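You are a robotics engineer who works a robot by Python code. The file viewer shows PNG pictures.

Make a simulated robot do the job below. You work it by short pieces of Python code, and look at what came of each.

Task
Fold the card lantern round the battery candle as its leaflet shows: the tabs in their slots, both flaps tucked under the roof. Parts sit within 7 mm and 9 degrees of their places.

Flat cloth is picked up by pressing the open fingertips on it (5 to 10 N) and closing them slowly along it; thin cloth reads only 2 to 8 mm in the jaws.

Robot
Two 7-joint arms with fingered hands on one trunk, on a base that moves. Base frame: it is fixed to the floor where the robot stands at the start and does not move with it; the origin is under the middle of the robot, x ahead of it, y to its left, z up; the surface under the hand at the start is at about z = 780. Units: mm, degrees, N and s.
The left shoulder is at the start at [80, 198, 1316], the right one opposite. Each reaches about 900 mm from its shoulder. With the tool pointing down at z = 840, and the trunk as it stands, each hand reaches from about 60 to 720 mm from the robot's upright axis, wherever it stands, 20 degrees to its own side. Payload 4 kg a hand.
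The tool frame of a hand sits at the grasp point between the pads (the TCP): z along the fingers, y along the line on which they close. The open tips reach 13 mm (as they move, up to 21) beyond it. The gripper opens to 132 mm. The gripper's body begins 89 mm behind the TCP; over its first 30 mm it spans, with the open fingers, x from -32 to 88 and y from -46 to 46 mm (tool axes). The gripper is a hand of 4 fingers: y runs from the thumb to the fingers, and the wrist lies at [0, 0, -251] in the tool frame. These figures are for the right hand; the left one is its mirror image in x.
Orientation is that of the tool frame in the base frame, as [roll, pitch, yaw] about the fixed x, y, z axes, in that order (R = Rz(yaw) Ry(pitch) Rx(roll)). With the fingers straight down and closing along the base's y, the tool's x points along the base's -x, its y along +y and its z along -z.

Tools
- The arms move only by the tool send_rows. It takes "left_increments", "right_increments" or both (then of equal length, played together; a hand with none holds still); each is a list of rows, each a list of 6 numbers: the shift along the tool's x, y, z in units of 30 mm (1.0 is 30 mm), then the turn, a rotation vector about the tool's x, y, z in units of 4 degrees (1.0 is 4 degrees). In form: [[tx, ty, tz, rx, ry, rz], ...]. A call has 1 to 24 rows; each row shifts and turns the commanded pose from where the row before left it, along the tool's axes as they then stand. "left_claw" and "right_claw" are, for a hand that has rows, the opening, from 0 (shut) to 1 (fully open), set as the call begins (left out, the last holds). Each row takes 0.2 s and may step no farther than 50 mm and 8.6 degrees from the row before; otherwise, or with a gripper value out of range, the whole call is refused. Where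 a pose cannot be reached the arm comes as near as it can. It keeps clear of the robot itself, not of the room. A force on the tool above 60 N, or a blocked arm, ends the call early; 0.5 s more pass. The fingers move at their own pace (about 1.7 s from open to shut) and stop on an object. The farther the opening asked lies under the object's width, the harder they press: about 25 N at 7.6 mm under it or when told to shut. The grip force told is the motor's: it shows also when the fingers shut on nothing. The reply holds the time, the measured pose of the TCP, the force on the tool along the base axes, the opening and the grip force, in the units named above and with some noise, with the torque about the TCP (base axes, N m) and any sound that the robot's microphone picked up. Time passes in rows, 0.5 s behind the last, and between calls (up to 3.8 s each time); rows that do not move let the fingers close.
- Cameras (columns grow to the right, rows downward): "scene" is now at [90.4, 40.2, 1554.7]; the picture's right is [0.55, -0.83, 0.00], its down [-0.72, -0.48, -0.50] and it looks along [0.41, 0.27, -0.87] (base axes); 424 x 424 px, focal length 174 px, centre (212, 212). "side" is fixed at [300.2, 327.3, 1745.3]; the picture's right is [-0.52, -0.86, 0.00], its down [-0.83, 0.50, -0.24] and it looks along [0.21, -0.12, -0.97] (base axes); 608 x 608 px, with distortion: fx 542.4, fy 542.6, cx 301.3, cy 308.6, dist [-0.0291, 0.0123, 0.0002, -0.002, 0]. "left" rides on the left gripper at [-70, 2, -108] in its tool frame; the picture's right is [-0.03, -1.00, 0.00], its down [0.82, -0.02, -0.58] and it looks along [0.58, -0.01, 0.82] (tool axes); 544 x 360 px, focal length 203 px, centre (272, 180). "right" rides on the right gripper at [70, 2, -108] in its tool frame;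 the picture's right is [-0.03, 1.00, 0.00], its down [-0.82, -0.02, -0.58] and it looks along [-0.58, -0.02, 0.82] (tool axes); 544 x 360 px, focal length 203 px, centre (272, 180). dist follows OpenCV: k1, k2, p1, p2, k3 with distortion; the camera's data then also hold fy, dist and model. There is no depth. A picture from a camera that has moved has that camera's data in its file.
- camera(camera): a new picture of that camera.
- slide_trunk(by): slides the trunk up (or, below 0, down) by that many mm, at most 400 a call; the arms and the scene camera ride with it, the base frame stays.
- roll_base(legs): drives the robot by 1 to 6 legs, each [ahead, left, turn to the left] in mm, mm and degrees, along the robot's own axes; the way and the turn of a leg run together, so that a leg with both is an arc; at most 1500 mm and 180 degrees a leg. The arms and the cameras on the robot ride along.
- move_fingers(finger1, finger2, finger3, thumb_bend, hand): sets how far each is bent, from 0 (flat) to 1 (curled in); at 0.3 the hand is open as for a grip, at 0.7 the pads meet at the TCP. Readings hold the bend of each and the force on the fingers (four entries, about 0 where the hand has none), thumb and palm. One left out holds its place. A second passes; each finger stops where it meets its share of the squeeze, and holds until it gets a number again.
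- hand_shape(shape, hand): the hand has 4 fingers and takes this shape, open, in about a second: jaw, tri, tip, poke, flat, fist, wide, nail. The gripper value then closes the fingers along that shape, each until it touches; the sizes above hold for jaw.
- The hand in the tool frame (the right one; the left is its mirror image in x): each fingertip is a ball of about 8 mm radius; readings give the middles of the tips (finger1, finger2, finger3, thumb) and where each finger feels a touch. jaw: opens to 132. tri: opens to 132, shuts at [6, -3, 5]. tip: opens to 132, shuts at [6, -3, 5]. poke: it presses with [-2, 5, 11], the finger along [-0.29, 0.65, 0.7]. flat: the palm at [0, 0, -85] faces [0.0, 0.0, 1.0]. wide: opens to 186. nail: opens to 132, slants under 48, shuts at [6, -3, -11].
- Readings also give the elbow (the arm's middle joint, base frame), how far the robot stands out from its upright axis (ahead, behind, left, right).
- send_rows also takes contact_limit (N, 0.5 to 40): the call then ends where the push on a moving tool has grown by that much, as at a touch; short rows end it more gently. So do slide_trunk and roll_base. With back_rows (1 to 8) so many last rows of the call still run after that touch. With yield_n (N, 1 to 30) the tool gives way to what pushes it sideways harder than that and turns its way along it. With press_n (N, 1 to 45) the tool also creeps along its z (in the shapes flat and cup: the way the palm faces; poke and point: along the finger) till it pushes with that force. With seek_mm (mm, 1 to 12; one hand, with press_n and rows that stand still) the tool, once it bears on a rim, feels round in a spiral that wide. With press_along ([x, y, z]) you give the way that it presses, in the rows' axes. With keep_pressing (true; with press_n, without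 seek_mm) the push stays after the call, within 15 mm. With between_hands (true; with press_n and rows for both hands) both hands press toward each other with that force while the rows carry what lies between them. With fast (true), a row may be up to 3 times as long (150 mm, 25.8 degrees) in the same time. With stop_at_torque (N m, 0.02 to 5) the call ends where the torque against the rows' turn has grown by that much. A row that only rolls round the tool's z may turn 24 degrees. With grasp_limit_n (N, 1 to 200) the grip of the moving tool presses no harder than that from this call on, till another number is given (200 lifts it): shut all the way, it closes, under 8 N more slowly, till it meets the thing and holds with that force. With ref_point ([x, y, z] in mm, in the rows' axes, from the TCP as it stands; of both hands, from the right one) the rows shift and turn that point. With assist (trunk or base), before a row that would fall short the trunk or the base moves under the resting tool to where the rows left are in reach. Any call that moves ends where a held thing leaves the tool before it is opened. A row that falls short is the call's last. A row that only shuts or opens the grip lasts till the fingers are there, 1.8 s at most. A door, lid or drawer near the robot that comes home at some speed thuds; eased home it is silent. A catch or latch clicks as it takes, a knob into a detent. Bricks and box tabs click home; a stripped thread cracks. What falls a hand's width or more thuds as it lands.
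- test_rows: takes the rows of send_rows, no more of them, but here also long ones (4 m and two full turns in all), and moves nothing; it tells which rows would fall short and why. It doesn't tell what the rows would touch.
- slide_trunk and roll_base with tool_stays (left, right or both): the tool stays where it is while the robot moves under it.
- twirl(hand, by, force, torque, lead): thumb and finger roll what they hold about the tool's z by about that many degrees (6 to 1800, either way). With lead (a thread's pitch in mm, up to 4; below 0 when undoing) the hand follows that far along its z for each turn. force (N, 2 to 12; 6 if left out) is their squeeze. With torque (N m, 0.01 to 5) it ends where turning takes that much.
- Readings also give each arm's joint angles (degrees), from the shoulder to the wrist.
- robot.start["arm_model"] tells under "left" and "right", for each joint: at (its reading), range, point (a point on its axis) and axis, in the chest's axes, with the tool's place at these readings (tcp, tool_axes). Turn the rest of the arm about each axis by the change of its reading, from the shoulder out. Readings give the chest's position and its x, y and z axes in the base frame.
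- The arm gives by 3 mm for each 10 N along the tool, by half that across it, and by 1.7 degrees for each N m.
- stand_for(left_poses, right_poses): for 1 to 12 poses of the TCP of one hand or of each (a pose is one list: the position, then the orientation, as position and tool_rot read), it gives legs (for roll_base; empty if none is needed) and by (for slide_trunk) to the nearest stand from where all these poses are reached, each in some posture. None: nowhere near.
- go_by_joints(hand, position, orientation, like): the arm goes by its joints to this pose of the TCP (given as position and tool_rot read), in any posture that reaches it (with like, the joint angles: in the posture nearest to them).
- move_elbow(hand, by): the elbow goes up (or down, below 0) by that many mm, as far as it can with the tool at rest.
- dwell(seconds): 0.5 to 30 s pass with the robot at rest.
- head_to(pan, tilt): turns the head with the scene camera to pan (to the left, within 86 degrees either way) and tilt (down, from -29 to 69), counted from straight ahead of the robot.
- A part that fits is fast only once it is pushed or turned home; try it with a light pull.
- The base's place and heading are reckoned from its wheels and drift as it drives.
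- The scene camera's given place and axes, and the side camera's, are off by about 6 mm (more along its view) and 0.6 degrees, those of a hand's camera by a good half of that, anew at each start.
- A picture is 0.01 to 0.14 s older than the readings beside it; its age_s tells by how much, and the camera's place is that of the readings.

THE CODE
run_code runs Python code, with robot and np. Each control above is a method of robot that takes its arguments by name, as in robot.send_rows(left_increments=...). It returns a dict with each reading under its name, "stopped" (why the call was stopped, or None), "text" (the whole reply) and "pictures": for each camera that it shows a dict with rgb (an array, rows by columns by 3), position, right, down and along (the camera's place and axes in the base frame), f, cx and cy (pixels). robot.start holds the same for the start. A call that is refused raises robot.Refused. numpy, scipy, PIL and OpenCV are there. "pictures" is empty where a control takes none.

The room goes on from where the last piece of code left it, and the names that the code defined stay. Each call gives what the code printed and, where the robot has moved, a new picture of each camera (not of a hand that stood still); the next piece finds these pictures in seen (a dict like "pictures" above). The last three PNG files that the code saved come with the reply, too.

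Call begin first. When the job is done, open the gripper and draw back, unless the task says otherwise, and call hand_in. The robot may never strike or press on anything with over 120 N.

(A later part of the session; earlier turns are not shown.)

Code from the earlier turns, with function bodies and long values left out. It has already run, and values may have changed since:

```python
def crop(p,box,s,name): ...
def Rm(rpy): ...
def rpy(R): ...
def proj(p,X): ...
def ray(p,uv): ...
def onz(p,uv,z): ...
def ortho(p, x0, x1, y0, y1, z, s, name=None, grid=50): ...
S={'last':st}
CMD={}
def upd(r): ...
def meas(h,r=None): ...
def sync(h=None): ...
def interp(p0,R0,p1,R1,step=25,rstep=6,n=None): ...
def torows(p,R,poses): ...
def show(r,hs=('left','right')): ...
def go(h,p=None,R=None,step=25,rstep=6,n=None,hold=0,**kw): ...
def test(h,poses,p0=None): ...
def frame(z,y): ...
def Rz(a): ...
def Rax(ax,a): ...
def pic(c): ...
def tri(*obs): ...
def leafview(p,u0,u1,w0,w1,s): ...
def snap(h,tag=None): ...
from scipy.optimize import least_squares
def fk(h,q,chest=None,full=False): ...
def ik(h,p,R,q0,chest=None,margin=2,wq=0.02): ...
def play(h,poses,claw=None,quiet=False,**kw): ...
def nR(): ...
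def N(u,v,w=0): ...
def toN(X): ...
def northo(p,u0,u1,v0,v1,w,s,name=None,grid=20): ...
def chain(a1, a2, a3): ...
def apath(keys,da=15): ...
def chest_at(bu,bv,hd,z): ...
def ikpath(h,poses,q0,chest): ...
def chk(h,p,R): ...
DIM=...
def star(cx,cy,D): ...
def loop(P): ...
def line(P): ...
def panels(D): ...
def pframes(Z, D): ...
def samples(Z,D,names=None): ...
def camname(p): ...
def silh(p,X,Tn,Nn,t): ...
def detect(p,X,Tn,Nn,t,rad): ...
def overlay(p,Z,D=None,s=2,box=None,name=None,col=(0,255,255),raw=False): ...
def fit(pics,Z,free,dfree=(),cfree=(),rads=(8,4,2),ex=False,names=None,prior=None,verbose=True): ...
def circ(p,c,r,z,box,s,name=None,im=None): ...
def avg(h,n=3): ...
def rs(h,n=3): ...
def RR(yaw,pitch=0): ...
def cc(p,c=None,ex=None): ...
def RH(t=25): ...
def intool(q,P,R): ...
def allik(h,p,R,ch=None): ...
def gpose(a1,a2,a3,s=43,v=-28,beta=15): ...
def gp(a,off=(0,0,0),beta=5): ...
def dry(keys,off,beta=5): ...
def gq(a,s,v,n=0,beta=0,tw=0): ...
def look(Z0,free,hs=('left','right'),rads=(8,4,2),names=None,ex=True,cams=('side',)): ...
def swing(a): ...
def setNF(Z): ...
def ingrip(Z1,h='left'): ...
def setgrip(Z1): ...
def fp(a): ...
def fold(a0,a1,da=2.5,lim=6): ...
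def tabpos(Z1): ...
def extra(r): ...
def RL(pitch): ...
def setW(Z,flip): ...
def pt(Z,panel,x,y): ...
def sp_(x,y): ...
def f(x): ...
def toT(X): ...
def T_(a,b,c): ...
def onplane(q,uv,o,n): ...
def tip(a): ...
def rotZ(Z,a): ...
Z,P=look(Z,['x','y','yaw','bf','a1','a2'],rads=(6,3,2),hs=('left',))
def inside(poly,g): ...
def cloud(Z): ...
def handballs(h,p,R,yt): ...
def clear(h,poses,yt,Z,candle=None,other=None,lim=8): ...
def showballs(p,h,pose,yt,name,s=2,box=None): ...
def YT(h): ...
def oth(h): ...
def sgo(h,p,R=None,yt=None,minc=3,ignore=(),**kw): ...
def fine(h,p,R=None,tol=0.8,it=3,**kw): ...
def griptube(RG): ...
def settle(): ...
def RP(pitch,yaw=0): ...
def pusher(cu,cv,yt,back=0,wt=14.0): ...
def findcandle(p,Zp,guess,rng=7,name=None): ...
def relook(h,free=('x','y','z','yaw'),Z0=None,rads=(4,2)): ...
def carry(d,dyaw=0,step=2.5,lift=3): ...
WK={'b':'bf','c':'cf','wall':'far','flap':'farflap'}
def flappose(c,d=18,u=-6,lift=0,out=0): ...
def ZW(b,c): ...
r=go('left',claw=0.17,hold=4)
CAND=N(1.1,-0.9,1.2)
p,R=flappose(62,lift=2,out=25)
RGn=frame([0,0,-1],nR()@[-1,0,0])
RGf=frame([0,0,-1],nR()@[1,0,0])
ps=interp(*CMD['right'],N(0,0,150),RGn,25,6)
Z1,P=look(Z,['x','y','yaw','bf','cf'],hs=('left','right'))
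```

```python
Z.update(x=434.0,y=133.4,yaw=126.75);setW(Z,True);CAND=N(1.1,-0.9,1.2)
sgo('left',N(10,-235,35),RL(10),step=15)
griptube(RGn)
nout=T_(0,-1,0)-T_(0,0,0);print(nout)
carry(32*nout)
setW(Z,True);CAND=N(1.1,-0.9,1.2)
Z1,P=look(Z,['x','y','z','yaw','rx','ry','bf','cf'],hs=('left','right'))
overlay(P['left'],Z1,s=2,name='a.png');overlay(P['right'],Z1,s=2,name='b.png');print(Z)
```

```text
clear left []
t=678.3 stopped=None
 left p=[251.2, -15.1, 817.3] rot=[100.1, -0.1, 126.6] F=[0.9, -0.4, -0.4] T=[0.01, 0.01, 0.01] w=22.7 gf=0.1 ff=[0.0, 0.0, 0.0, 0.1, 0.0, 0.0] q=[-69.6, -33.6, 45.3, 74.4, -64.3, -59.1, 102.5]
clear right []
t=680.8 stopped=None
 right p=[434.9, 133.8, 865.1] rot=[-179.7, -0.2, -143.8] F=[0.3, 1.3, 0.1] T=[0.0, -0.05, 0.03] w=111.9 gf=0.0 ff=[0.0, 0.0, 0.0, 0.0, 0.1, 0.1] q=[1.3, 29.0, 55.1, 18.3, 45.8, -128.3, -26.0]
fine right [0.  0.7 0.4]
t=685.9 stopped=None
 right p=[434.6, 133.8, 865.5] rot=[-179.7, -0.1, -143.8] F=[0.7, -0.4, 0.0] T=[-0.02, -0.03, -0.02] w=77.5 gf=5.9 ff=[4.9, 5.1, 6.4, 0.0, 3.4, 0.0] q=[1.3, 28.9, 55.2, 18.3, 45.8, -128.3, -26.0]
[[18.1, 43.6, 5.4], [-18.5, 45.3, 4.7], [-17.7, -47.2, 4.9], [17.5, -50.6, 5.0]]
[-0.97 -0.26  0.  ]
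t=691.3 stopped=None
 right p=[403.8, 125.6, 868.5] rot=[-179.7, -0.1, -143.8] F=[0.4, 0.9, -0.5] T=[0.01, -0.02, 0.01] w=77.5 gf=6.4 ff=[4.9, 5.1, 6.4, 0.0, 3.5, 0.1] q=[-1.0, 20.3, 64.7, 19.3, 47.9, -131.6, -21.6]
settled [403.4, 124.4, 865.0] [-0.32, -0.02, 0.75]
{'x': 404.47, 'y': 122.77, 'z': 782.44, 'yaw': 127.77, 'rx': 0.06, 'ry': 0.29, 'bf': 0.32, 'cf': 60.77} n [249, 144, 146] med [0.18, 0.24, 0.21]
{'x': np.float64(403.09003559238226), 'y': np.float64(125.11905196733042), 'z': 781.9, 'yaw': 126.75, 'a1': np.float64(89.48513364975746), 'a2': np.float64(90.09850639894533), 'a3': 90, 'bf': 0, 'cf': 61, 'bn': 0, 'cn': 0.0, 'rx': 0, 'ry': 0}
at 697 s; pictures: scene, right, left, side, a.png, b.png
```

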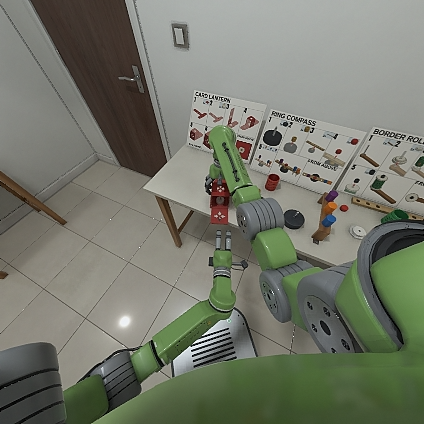

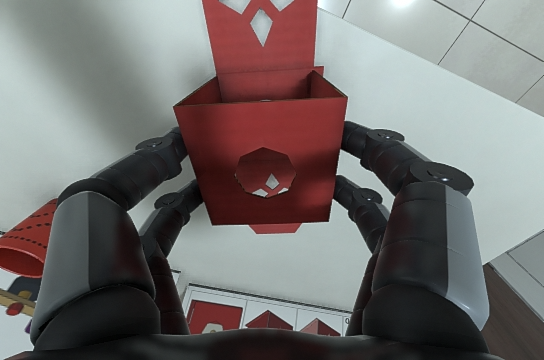

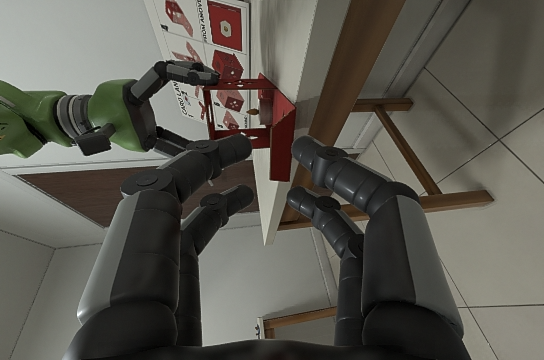

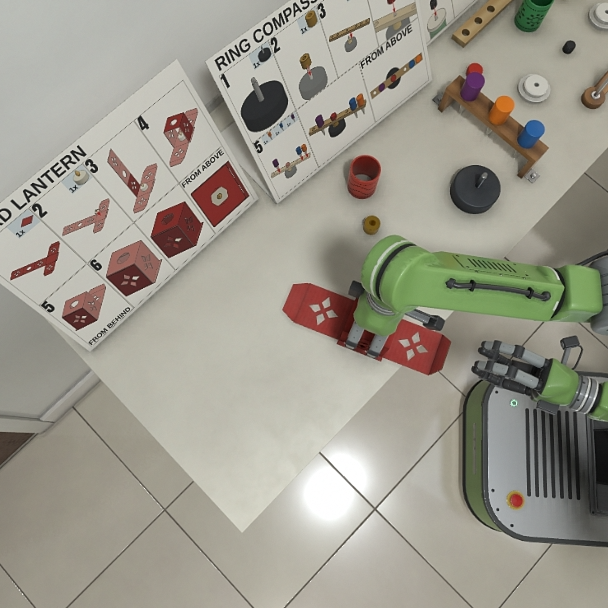

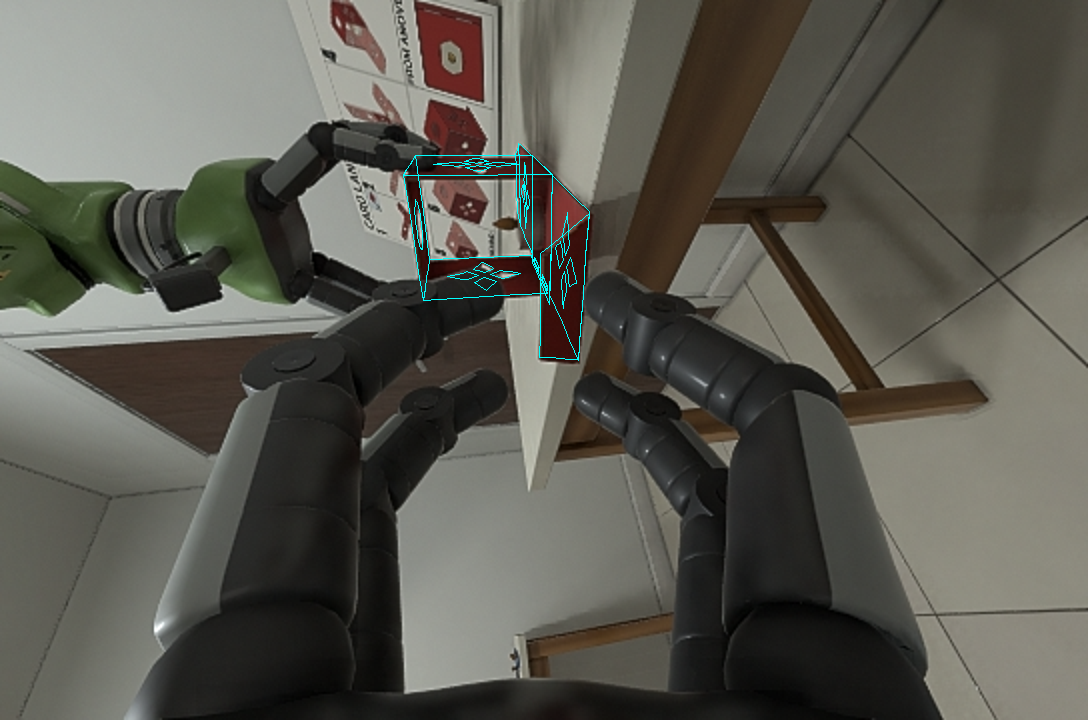

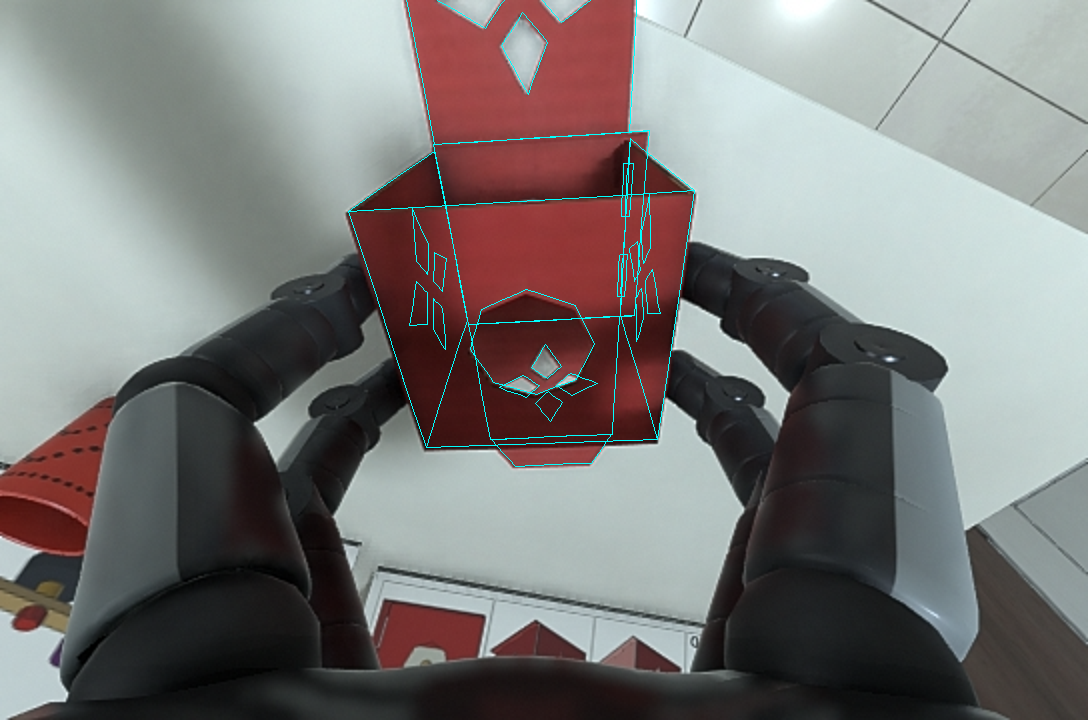

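```python
Z.update(x=Z1['x'],y=Z1['y'],yaw=Z1['yaw'],z=782.1);setW(Z,True);CAND=N(1.1,-0.9,1.2)
def wallpt(b,e,n):
    t=np.radians(b);return np.array([-DIM['fv'],0])+e*np.array([-np.cos(t),np.sin(t)])+n*np.array([np.sin(t),np.cos(t)])
def jawpose(L,pitch,yt,u=0):
    t=np.radians(pitch);q=np.array(L)+yt*np.array([np.sin(t),np.cos(t)])-5*np.array([np.cos(t),-np.sin(t)]);return N(u,q[0],q[1]),RL(pitch)
def tipsN(h='left',r=None):
    r=r or S['last'];p,R=meas(h,r);return toN(p+np.array(r[h+'_fingertips'])@R.T)
def inwall(X,b):
    t=np.radians(b);d=X[...,1:]-[-DIM['fv'],0];return np.stack([d@[-np.cos(t),np.sin(t)],d@[np.sin(t),np.cos(t)]],-1)
RB=10.0
appr=[jawpose((v,-17),0,30) for v in np.arange(-165,-121,4.)]
clear('left',appr,30,Z,CAND,oth('left'),lim=12)
lift=[]
for b in np.arange(0,61,10):
    ps=[jawpose(wallpt(b,80-b/12,-RB),b/6,30)];lift+=ps
    print(b,end=' ');clear('left',ps,30,ZW(b,61),CAND,oth('left'),lim=12)
fin=[]
for b in (62,70,76):
    ps=[jawpose(wallpt(b,62,-RB),b-52,20.3)];fin+=ps
    print(b,end=' ');clear('left',ps,20.3,ZW(b,106),CAND,oth('left'),lim=30)
ps=[jawpose(wallpt(90,70,-RB),20,20.3)];fin+=ps;clear('left',ps,20.3,ZW(90,90),CAND,oth('left'),lim=30)
rs('left');test('left',[appr[0],appr[-1]]+lift+fin)
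```

```text
clear left [(6.3, 'th', 'table', 10), (6.5, 'f3', 'far', 9), (6.5, 'th', 'far', 9), (6.6, 'f3', 'farflap', 9), (6.6, 'th', 'farflap', 9), (8.6, 'f1', 'farflap', 5), (8.6, 'f2', 'farflap', 5)]
0 clear left [(-0.5, 'f3', 'far', 0), (-0.5, 'th', 'far', 0), (0.9, 'f3', 'farflap', 0), (0.9, 'th', 'farflap', 0), (4.3, 'th', 'table', 0)]
10 clear left [(-0.5, 'f3', 'far', 0), (-0.5, 'th', 'far', 0), (1.7, 'f3', 'farflap', 0), (1.7, 'th', 'farflap', 0), (5.0, 'th', 'table', 0)]
20 clear left [(-0.5, 'f3', 'far', 0), (-0.5, 'th', 'far', 0), (2.7, 'f3', 'farflap', 0), (2.7, 'th', 'farflap', 0)]
30 clear left [(-0.5, 'f3', 'far', 0), (-0.5, 'th', 'far', 0), (3.7, 'f3', 'farflap', 0), (3.7, 'th', 'farflap', 0), (9.7, 'f1', 'farflap', 0), (9.7, 'f2', 'farflap', 0)]
40 clear left [(-0.5, 'f3', 'far', 0), (-0.5, 'th', 'far', 0), (4.5, 'f3', 'farflap', 0), (4.5, 'th', 'farflap', 0), (7.8, 'f1', 'farflap', 0), (7.8, 'f2', 'farflap', 0)]
50 clear left [(-0.5, 'f3', 'far', 0), (-0.5, 'th', 'far', 0), (5.1, 'f3', 'farflap', 0), (5.1, 'th', 'farflap', 0), (7.8, 'f1', 'farflap', 0), (7.8, 'f2', 'farflap', 0)]
60 clear left [(-0.4, 'f3', 'far', 0), (-0.4, 'th', 'far', 0), (5.7, 'f3', 'farflap', 0), (5.7, 'th', 'farflap', 0), (9.9, 'f1', 'farflap', 0), (9.9, 'f2', 'farflap', 0)]
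62 clear left [(-0.5, 'f3', 'far', 0), (-0.5, 'th', 'far', 0), (-0.4, 'f1', 'farflap', 0), (-0.4, 'f2', 'farflap', 0), (5.4, 'f1', 'far', 0), (5.4, 'f2', 'far', 0), (17.2, 'f3', 'farflap', 0), (17.2, 'th', 'farflap', 0), (22.7, 'f1', 'roof', 0), (22.7, 'f2', 'roof', 0), (29.1, 'f2', 'front', 0)]
70 clear left [(-0.5, 'f3', 'far', 0), (-0.5, 'th', 'far', 0), (-0.4, 'f1', 'farflap', 0), (-0.4, 'f2', 'farflap', 0), (5.4, 'f1', 'far', 0), (5.4, 'f2', 'far', 0), (10.1, 'f2', 'roof', 0), (10.2, 'f1', 'roof', 0), (17.2, 'f3', 'farflap', 0), (17.2, 'th', 'farflap', 0), (19.3, 'f2', 'front', 0), (20.6, 'f1', 'back', 0), (29.0, 'f3', 'front', 0), (29.6, 'th', 'back', 0)]
76 clear left [(-0.5, 'f3', 'far', 0), (-0.5, 'th', 'far', 0), (-0.4, 'f1', 'farflap', 0), (-0.4, 'f2', 'farflap', 0), (1.0, 'f2', 'roof', 0), (1.1, 'f1', 'roof', 0), (5.4, 'f1', 'far', 0), (5.4, 'f2', 'far', 0), (13.9, 'f2', 'front', 0), (15.5, 'f1', 'back', 0), (17.2, 'f3', 'farflap', 0), (17.2, 'th', 'farflap', 0), (22.0, 'f1', 'otherhand', 0), (24.2, 'f3', 'front', 0), (24.9, 'th', 'back', 0), (27.2, 'f2', 'otherhand', 0)]
clear left [(-0.5, 'f3', 'far', 0), (-0.5, 'th', 'far', 0), (7.6, 'f2', 'roof', 0), (7.9, 'f1', 'roof', 0), (9.9, 'f1', 'farflap', 0), (9.9, 'f2', 'farflap', 0), (9.9, 'f3', 'farflap', 0), (9.9, 'th', 'farflap', 0), (10.2, 'f1', 'far', 0), (10.2, 'f2', 'far', 0), (12.8, 'f1', 'otherhand', 0), (12.8, 'th', 'roof', 0), (13.0, 'f3', 'roof', 0), (14.5, 'f3', 'front', 0), (15.6, 'th', 'back', 0), (17.6, 'f2', 'front', 0), (18.5, 'f2', 'otherhand', 0), (19.2, 'f1', 'back', 0), (24.9, 'th', 'otherhand', 0), (29.8, 'f3', 'otherhand', 0)]
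every row is in reach
left fingertips at the last pose, as now bent (base frame): [[385.0, 84.0, 889.0], [363.0, 113.0, 889.0], [353.0, 104.0, 853.0], [376.0, 75.0, 853.0]]
at 698 s; pictures: scene, side
```

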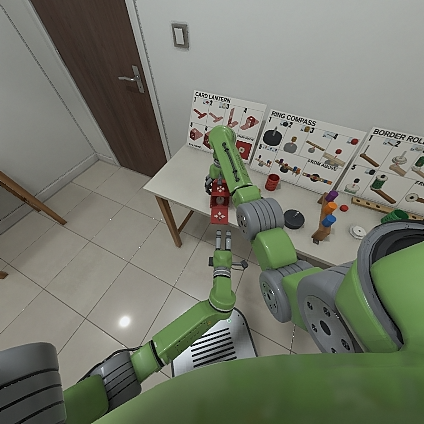

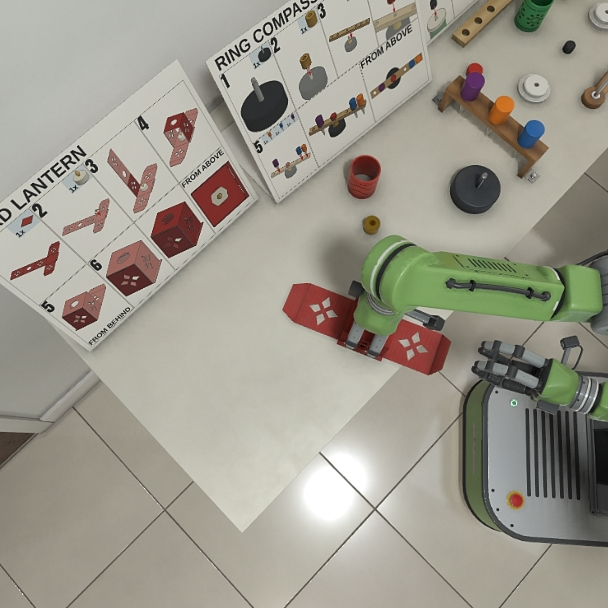

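```python
sgo('left',*jawpose((-185,-17),0,30),yt=30,claw=0.333,step=12,hold=2)
sgo('left',*jawpose((-123,-16),0,30),step=6,contact_limit=3)
fine('left',*jawpose((-123,-14),0,30))
print(tipsN().round(1))
ps=[jawpose(wallpt(b,80-b/7.5,-RB),b/6,30) for b in np.arange(0,61,3)]
r=play('left',ps+[ps[-1]]*2,contact_limit=5);print(extra(r));show(r,('right',))
Z1,P=look(ZW(60,61),['x','y','z','yaw','rx','ry','bf','cf'],hs=('left','right'),cams=())
overlay(P['left'],Z1,s=2,name='a.png');overlay(P['right'],Z1,s=2,name='b.png');print(inwall(tipsN(),Z1['bf']).round(1))
```

```text
clear left []
clear left []
t=699.3 stopped=None
 left p=[254.5, 5.7, 795.4] rot=[90.2, 0.3, 127.8] F=[-0.3, 0.1, -0.4] T=[-0.01, 0.03, 0.0] w=43.7 gf=0.1 ff=[0.0, 0.0, 0.0, 0.1, 0.0, 0.0] q=[-66.4, -24.5, 32.7, 68.2, -86.0, -58.3, 123.5]
clear left [(4.4, 'th', 'table', 7), (5.5, 'f3', 'far', 7), (5.5, 'th', 'far', 7), (5.6, 'f3', 'farflap', 6), (5.6, 'th', 'farflap', 6)]
t=702.2 stopped=None
 left p=[304.4, 43.4, 795.3] rot=[90.2, 0.2, 127.8] F=[-0.4, -0.2, 0.2] T=[-0.01, -0.01, 0.0] w=43.6 gf=0.1 ff=[0.1, 0.0, 0.0, 0.0, 0.1, 0.0] q=[-58.1, -15.2, 30.0, 62.0, -92.1, -48.8, 122.7]
fine left [-0.1 -0.4  0.4]
[[  18.1 -123.9   46.4]
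 [ -17.8 -123.4   46.2]
 [ -18.7 -123.1  -13.9]
 [  18.7 -123.4  -13.9]]
t=713.0 stopped=None
 left p=[335.7, 68.5, 870.7] rot=[99.8, -0.1, 127.9] F=[-0.6, -0.5, -0.4] T=[0.02, 0.03, -0.03] w=44.1 gf=0.1 ff=[0.1, 0.1, 0.2, 0.0, 0.2, 0.1] q=[-53.6, -22.3, 52.2, 62.6, -59.1, -43.9, 84.3]
["left joints allow a turn about the tool's z of: [280.0, -90.0]", 'stops so far: 1']
t=713.0 stopped=None
 right p=[404.0, 124.8, 864.6] rot=[-179.7, -0.1, -143.8] F=[0.6, 1.3, 0.9] T=[-0.04, -0.05, 0.02] w=77.5 gf=5.9 ff=[4.9, 5.0, 6.6, 0.1, 3.5, 0.0] q=[-1.0, 20.0, 63.8, 19.8, 47.2, -130.6, -22.3]
{'x': 404.71, 'y': 122.1, 'z': 782.26, 'yaw': 127.96, 'rx': 0.26, 'ry': 0.32, 'bf': 58.83, 'cf': 63.32} n [111, 172] med [0.29, 0.22]
[[118.7  30.7]
 [118.1  30.9]
 [ 72.6  -8.4]
 [ 72.9  -8.5]]
at 713 s; pictures: scene, left, side, a.png, b.png
```

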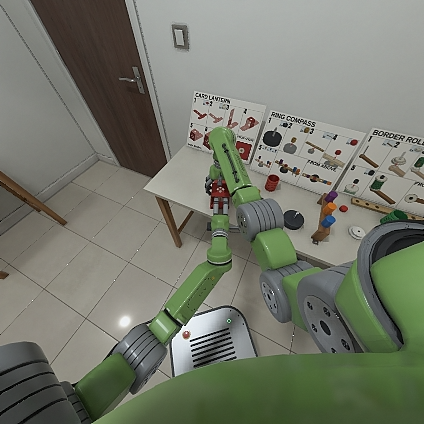

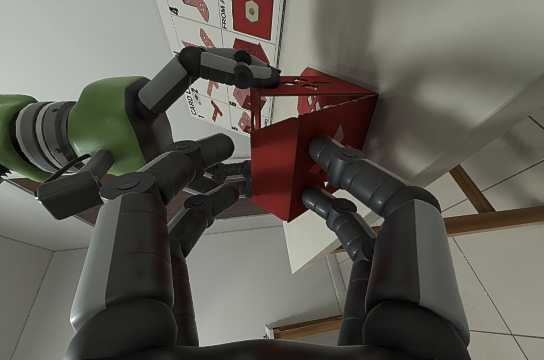

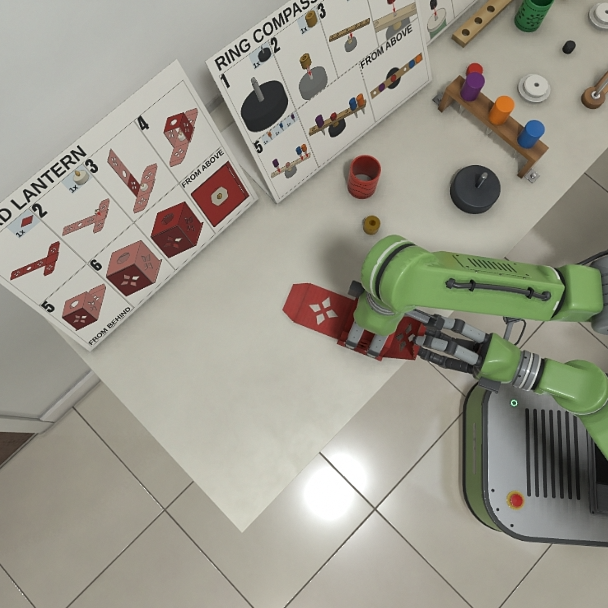

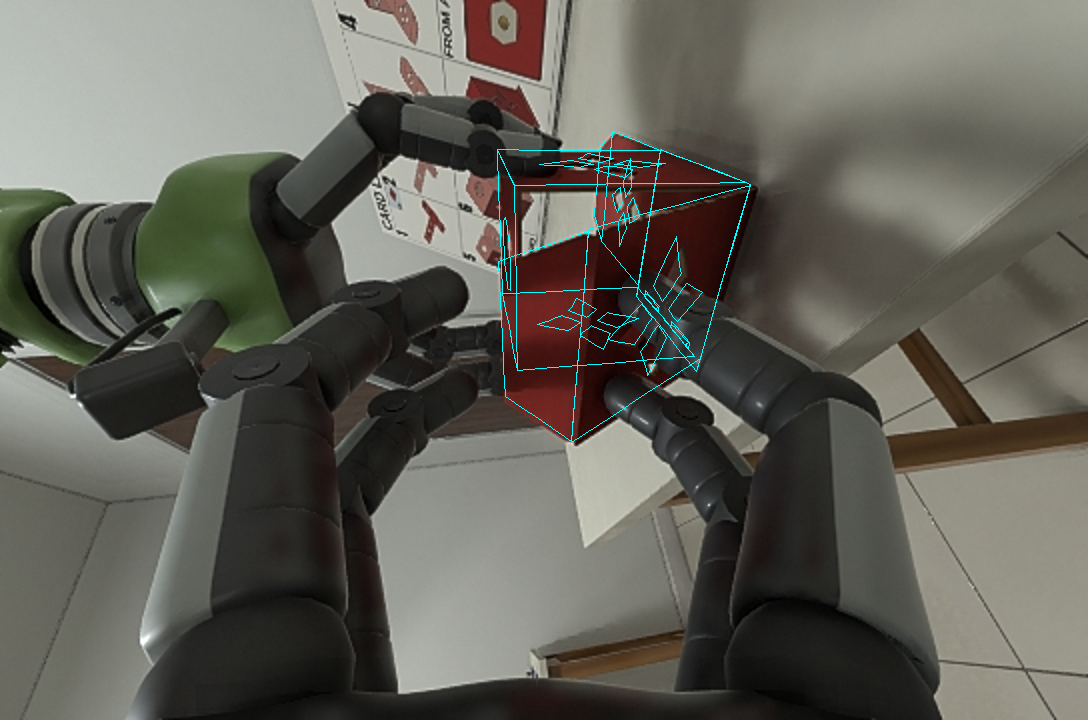

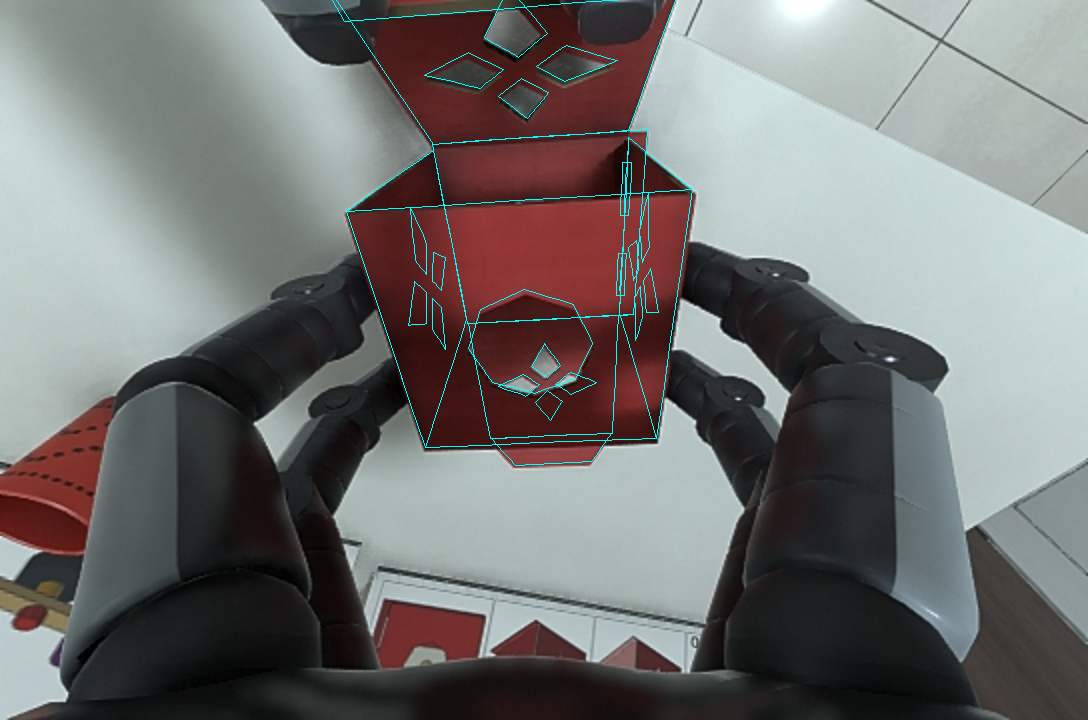

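```python
Z.update(x=Z1['x'],y=Z1['y'],yaw=Z1['yaw']);setW(Z,True)
RB=9.0
r=go('left',claw=0.135*0+ (19.6-8)/66,hold=3);print(inwall(tipsN(),64).round(1),YT('left'))
yt=YT('left')
ps=[jawpose(wallpt(64,e,-RB),10.4,yt) for e in np.arange(80,66.9,-1.3)]
r=play('left',ps+[ps[-1]]*2,contact_limit=7);print(extra(r))
Z1,P=look(ZW(64,85),['x','y','z','yaw','rx','ry','bf','cf'],hs=('left','right'),cams=())
overlay(P['left'],Z1,s=4,box=(190,50,400,240),name='a.png');overlay(P['right'],Z1,s=4,box=(150,0,390,160),name='b.png');print(inwall(tipsN(),Z1['bf']).round(1))
```

```text
t=714.2 stopped=None
 left p=[335.7, 68.3, 870.7] rot=[99.8, 0.0, 127.9] F=[-0.1, 0.6, 0.0] T=[-0.03, 0.0, 0.0] w=22.8 gf=0.0 ff=[0.1, 0.0, 0.4, 0.0, 0.0, 0.0] q=[-53.6, -22.3, 52.1, 62.6, -59.2, -43.9, 84.3]
[[111.   11.8]
 [111.5  12.5]
 [ 82.6  -7.6]
 [ 81.5  -7.7]] 17.625
t=717.1 stopped=None
 left p=[339.1, 71.1, 856.8] rot=[100.5, 0.1, 127.9] F=[-1.0, 0.0, 0.1] T=[0.0, -0.01, -0.01] w=23.8 gf=0.1 ff=[0.6, 0.3, 0.2, 0.0, 0.0, 0.0] q=[-53.2, -20.3, 50.0, 61.0, -60.4, -43.0, 85.7]
["left joints allow a turn about the tool's z of: [220.0, -90.0]", 'stops so far: 1']
{'x': 404.95, 'y': 122.43, 'z': 781.55, 'yaw': 127.75, 'rx': -0.05, 'ry': 0.53, 'bf': 63.15, 'cf': 80.81} n [115, 141] med [0.31, 0.16]
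[[97.3 14.5]
 [97.7 14. ]
 [66.9 -9.5]
 [66.6 -9.9]]
at 717 s; pictures: scene, left, side, a.png, b.png
```

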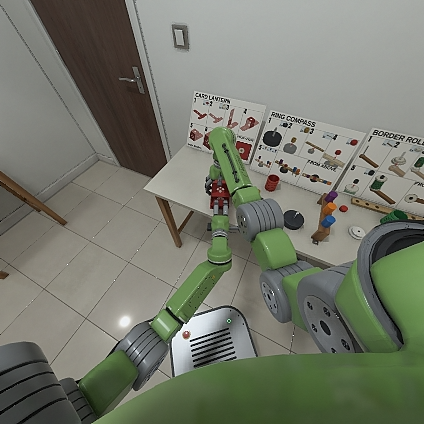

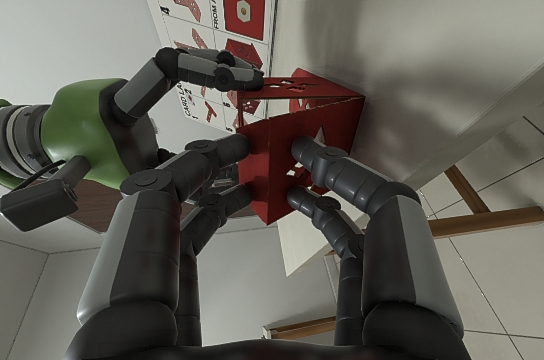

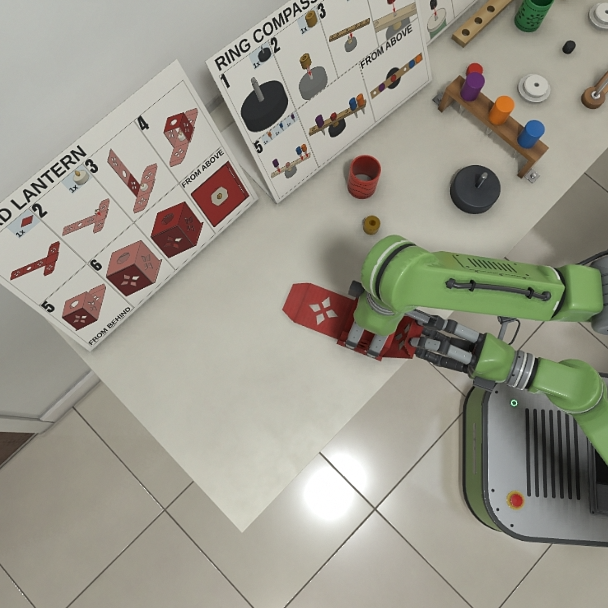

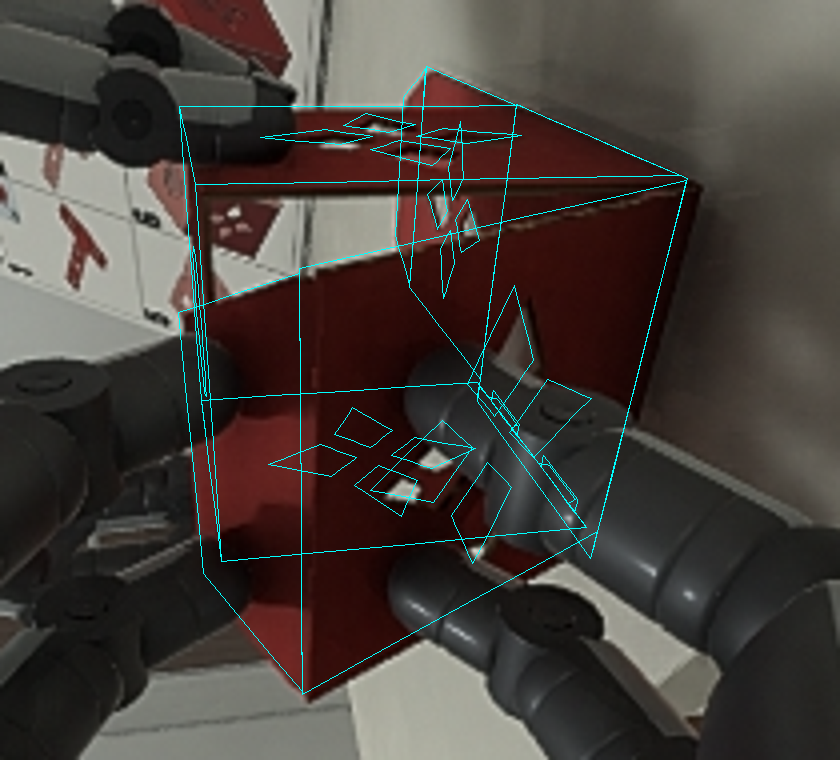

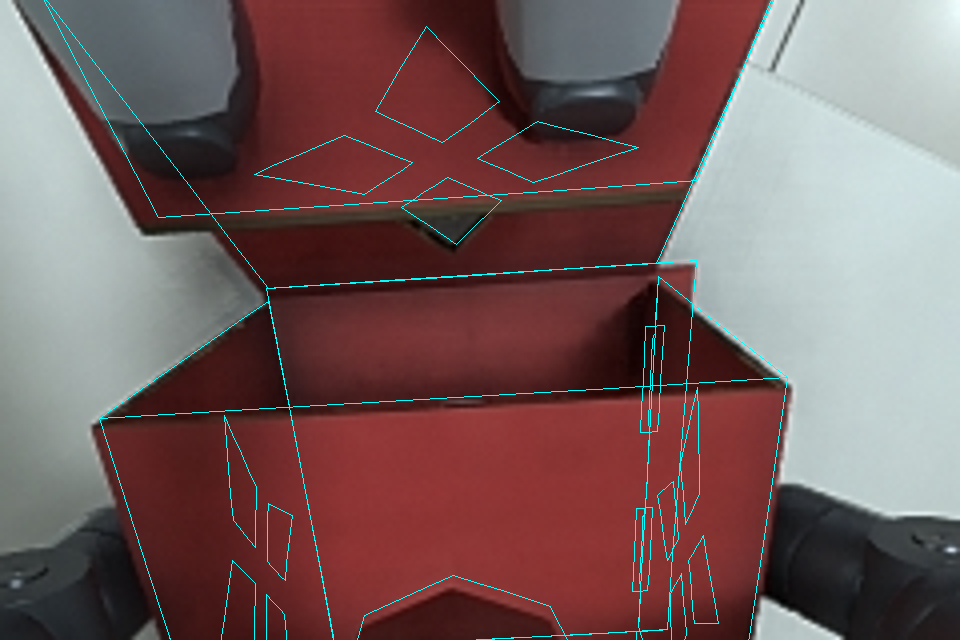

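```python
yt=YT('left');print(yt)
p0,R0=CMD['left'];d=N(0,*wallpt(64,60,0))-N(0,*wallpt(64,61,0))
ps=[(p0+d*k,R0) for k in np.arange(1,6.1,1)]
r=play('left',ps+[ps[-1]]*2,contact_limit=7);print(extra(r))
Z1,P=look(ZW(64,102),['x','y','z','yaw','rx','ry','bf','cf'],hs=('left','right'),cams=())
overlay(P['left'],Z1,s=4,box=(190,50,400,240),name='a.png');overlay(P['right'],Z1,s=4,box=(150,0,390,160),name='b.png');print(inwall(tipsN(),Z1['bf']).round(1));crop(P['left'],(190,50,400,240),4,'c.png')
```

```text
19.5
t=718.9 stopped=None
 left p=[340.5, 73.6, 853.5] rot=[100.5, 0.1, 127.9] F=[0.3, -1.4, 2.3] T=[-0.04, -0.04, -0.01] w=23.8 gf=0.0 ff=[1.1, 0.6, 0.3, 0.1, 0.2, 0.1] q=[-52.9, -19.4, 49.0, 60.5, -61.3, -42.4, 86.5]
["left joints allow a turn about the tool's z of: [290.0, -90.0]", 'stops so far: 1']
{'x': 404.8, 'y': 122.73, 'z': 781.28, 'yaw': 127.65, 'rx': -0.06, 'ry': 0.52, 'bf': 62.97, 'cf': 82.92} n [117, 141] med [0.28, 0.21]
[[92.7 14.7]
 [93.5 15.2]
 [62.8 -8.5]
 [62.5 -8.9]]
at 719 s; pictures: scene, left, side, a.png, b.png, c.png
```

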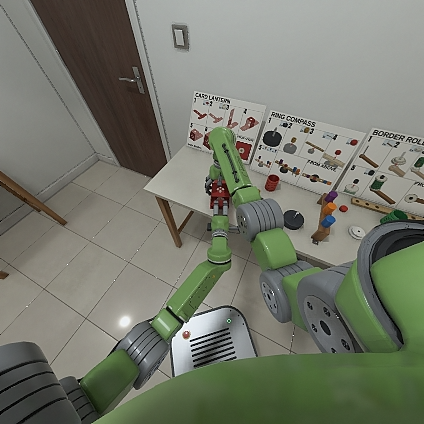

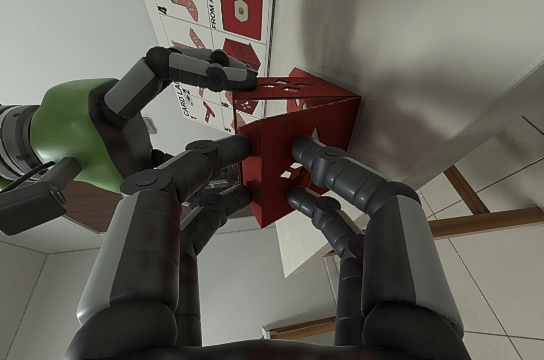

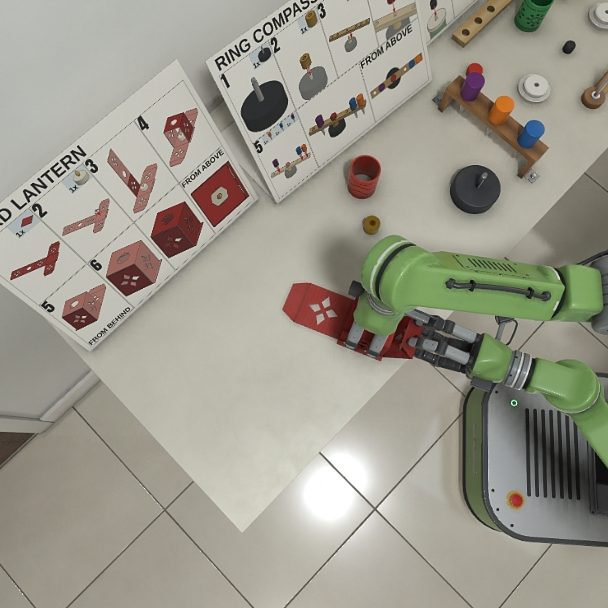

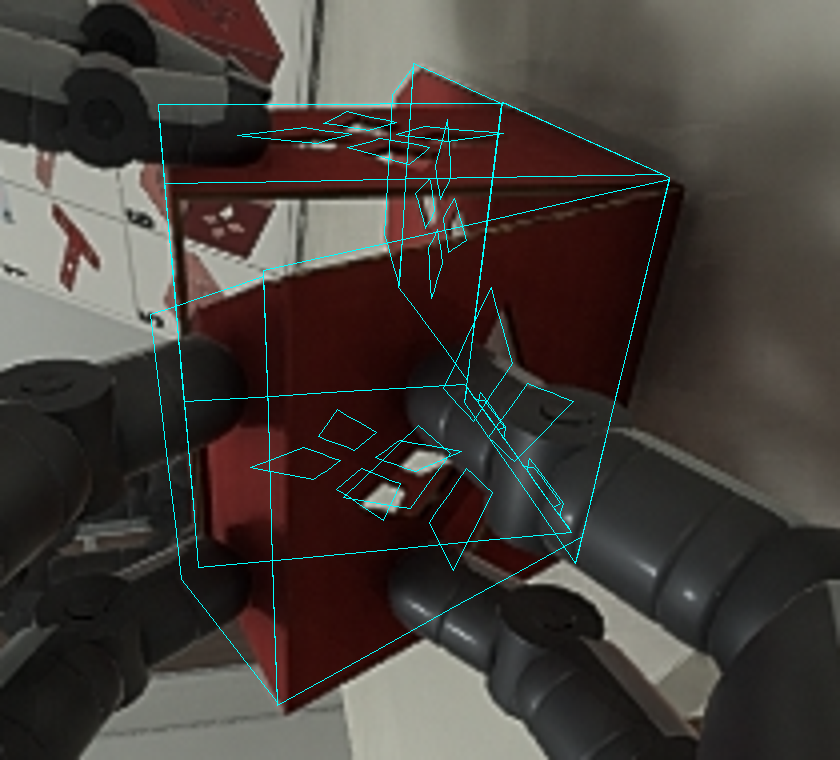

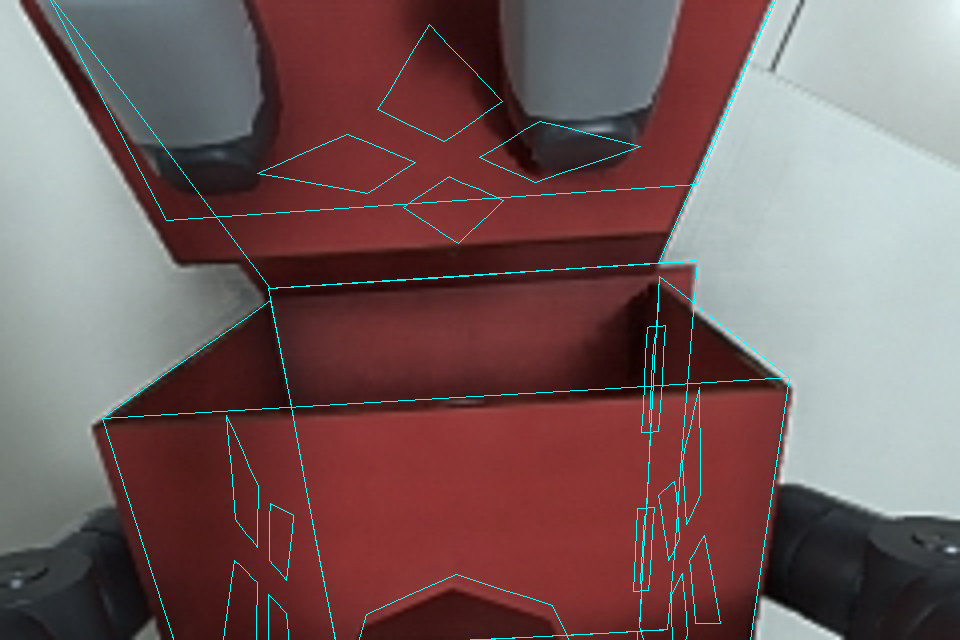

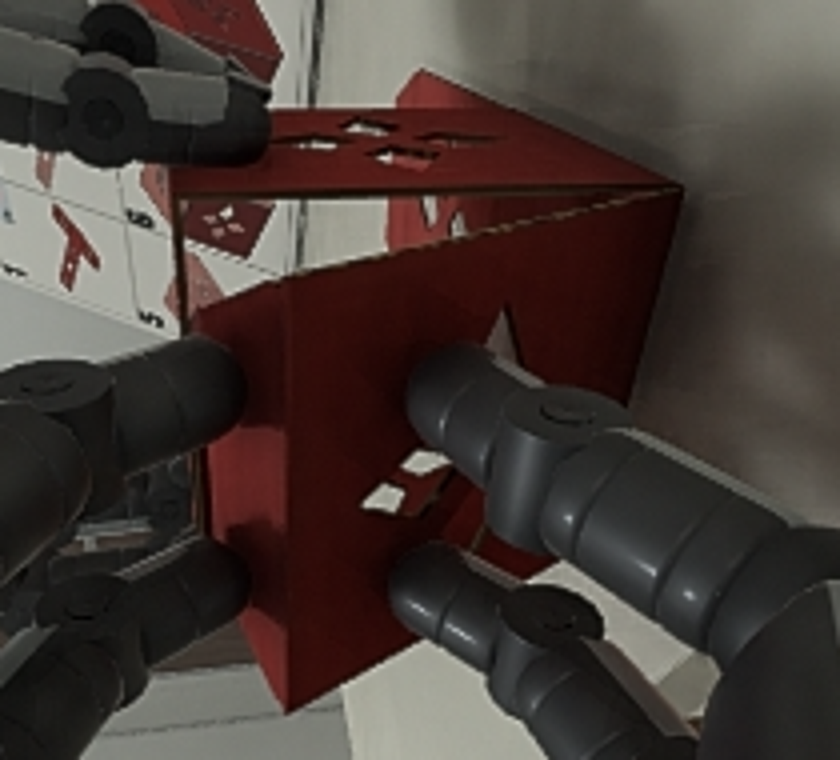

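```python
Zr,_,_,_=fit([P['right']],ZW(63,100),['x','y','z','yaw'],rads=(4,2),names=['floor','roof','back','front'])
print(toN([Zr['x'],Zr['y'],Zr['z']]))
def tipsolve(p,Zr,uvs,x0=(63,100)):
    q=cc(p)
    def f(x):
        o,R=pframes(dict(Zr,**{WK['b']:x[0],WK['c']:x[1]}),DIM)[WK['flap']]
        X=o+np.array([[DIM['fl']+.0,s*DIM['ft'],-1.2] for s in (1,-1)])@R.T;uv=proj(q,X);uv=uv[np.argsort(uv[:,0])]
        return (uv-np.array(uvs)).ravel()
    s=least_squares(f,x0);print('b,c',s.x.round(1),s.fun.round(1));return s.x
tipsolve(P['right'],Zr,[(194.5,66),(316.75,58)])
Zr2,_,_,_=fit([P['right']],dict(Zr,bf=63,cf=97),['bf','cf'],rads=(3,2))
overlay(P['right'],Zr2,s=4,box=(150,0,390,160),name='b.png')
Zl,_,_,_=fit([P['left']],dict(Zr,bf=63,cf=97),['x','y','z','yaw','bf','cf'],rads=(4,2))
overlay(P['left'],Zl,s=4,box=(190,50,400,240),name='a.png')
```

```text
{'x': 405.74, 'y': 122.67, 'z': 782.67, 'yaw': 128.04} n [56] med [0.22]
[0.18 1.17 0.57]
b,c [ 63.1 101.2] [ 0.1  0.5 -0.  -0.5]
{'bf': 63.55, 'cf': 101.53} n [146] med [0.43]
{'x': 402.77, 'y': 123.11, 'z': 779.7, 'yaw': 127.55, 'bf': 63.11, 'cf': 90.19} n [89] med [0.22]
at 719 s; pictures: b.png, a.png
```

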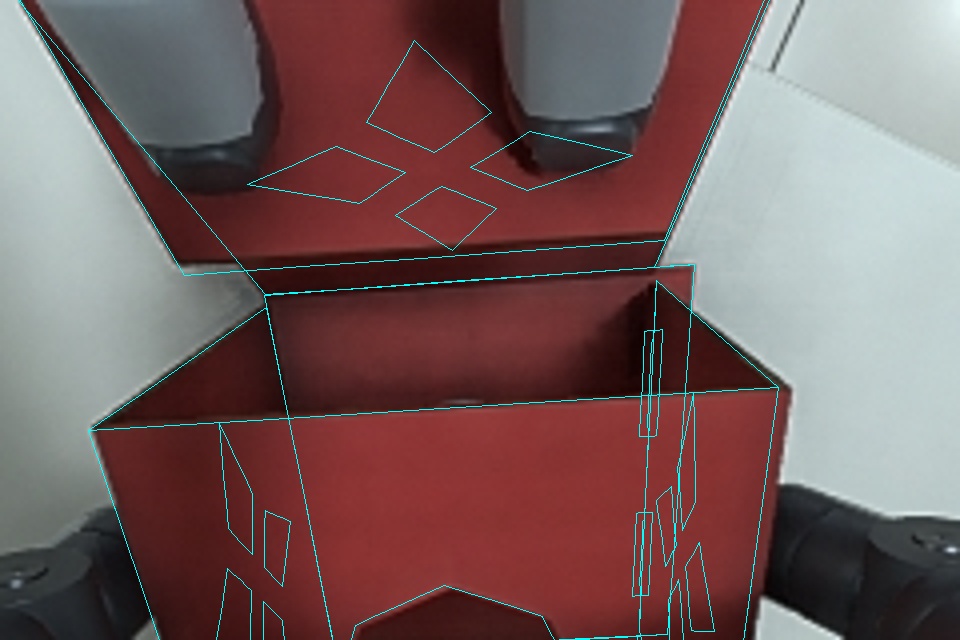

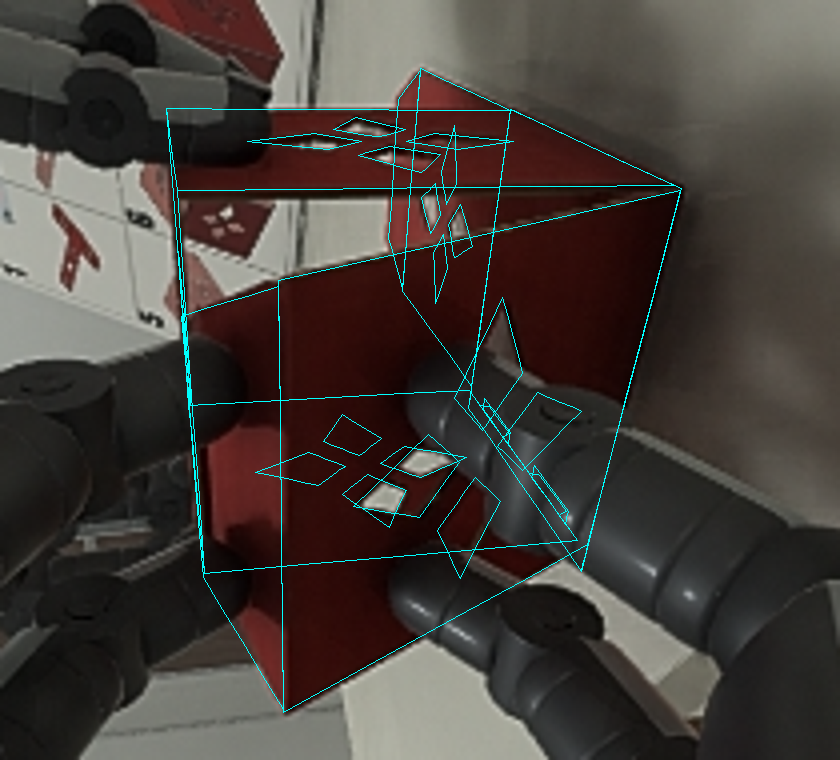

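```python
def swing(db,n=None,de=0,hold=2,**kw):
    p0,R0=CMD['left'];H=N(0,-DIM['fv'],0);ax=nR()@[1,0,0];n=n or int(abs(db)/0.7)+1;ps=[]
    for k in np.arange(1,n+1)/n:
        Q=Rax(ax,-db*k);x=Q@(p0-H);rad=x-ax*(x@ax);ps.append((H+x+rad/np.linalg.norm(rad)*de*k,Q@R0))
    r=play('left',ps+[ps[-1]]*hold,**kw);print(extra(r));return r
p0,R0=CMD['left']
r=play('left',[(p0+d*k,R0) for k in (1,2,2)],contact_limit=7,quiet=True)
r=swing(7,contact_limit=7)
P={h:dict(pic(h),hand=h) for h in ('left','right')}
Zr2,_,_,_=fit([P['right']],dict(Zr,bf=70,cf=107),['bf','cf'],rads=(3,2))
overlay(P['right'],Zr2,s=4,box=(150,0,390,160),name='b.png');crop(P['left'],(190,50,400,240),4,'a.png');crop(P['right'],(150,0,390,160),4,'c.png')
print(inwall(tipsN(),70).round(1),tipsN().round(1))
```

```text
t=722.8 stopped=None
 left p=[348.3, 78.3, 854.0] rot=[107.3, 0.2, 128.0] F=[0.1, -0.5, 1.2] T=[-0.01, -0.03, 0.01] w=23.3 gf=0.1 ff=[0.7, 0.6, 0.3, 0.0, 0.1, 0.1] q=[-51.4, -20.1, 56.5, 56.4, -45.9, -45.2, 74.0]
["left joints allow a turn about the tool's z of: [270.0, -100.0]", 'stops so far: 1']
{'bf': 71.0, 'cf': 117.17} n [111] med [0.48]
[[ 90.1  14.1]
 [ 90.2  13.9]
 [ 58.6 -11.1]
 [ 57.9 -10.6]] [[ 17.3 -60.4  89.5]
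 [-18.6 -60.7  89.5]
 [-18.1 -73.3  51.3]
 [ 17.2 -72.7  50.8]]
at 723 s; pictures: scene, left, side, b.png, a.png, c.png
```

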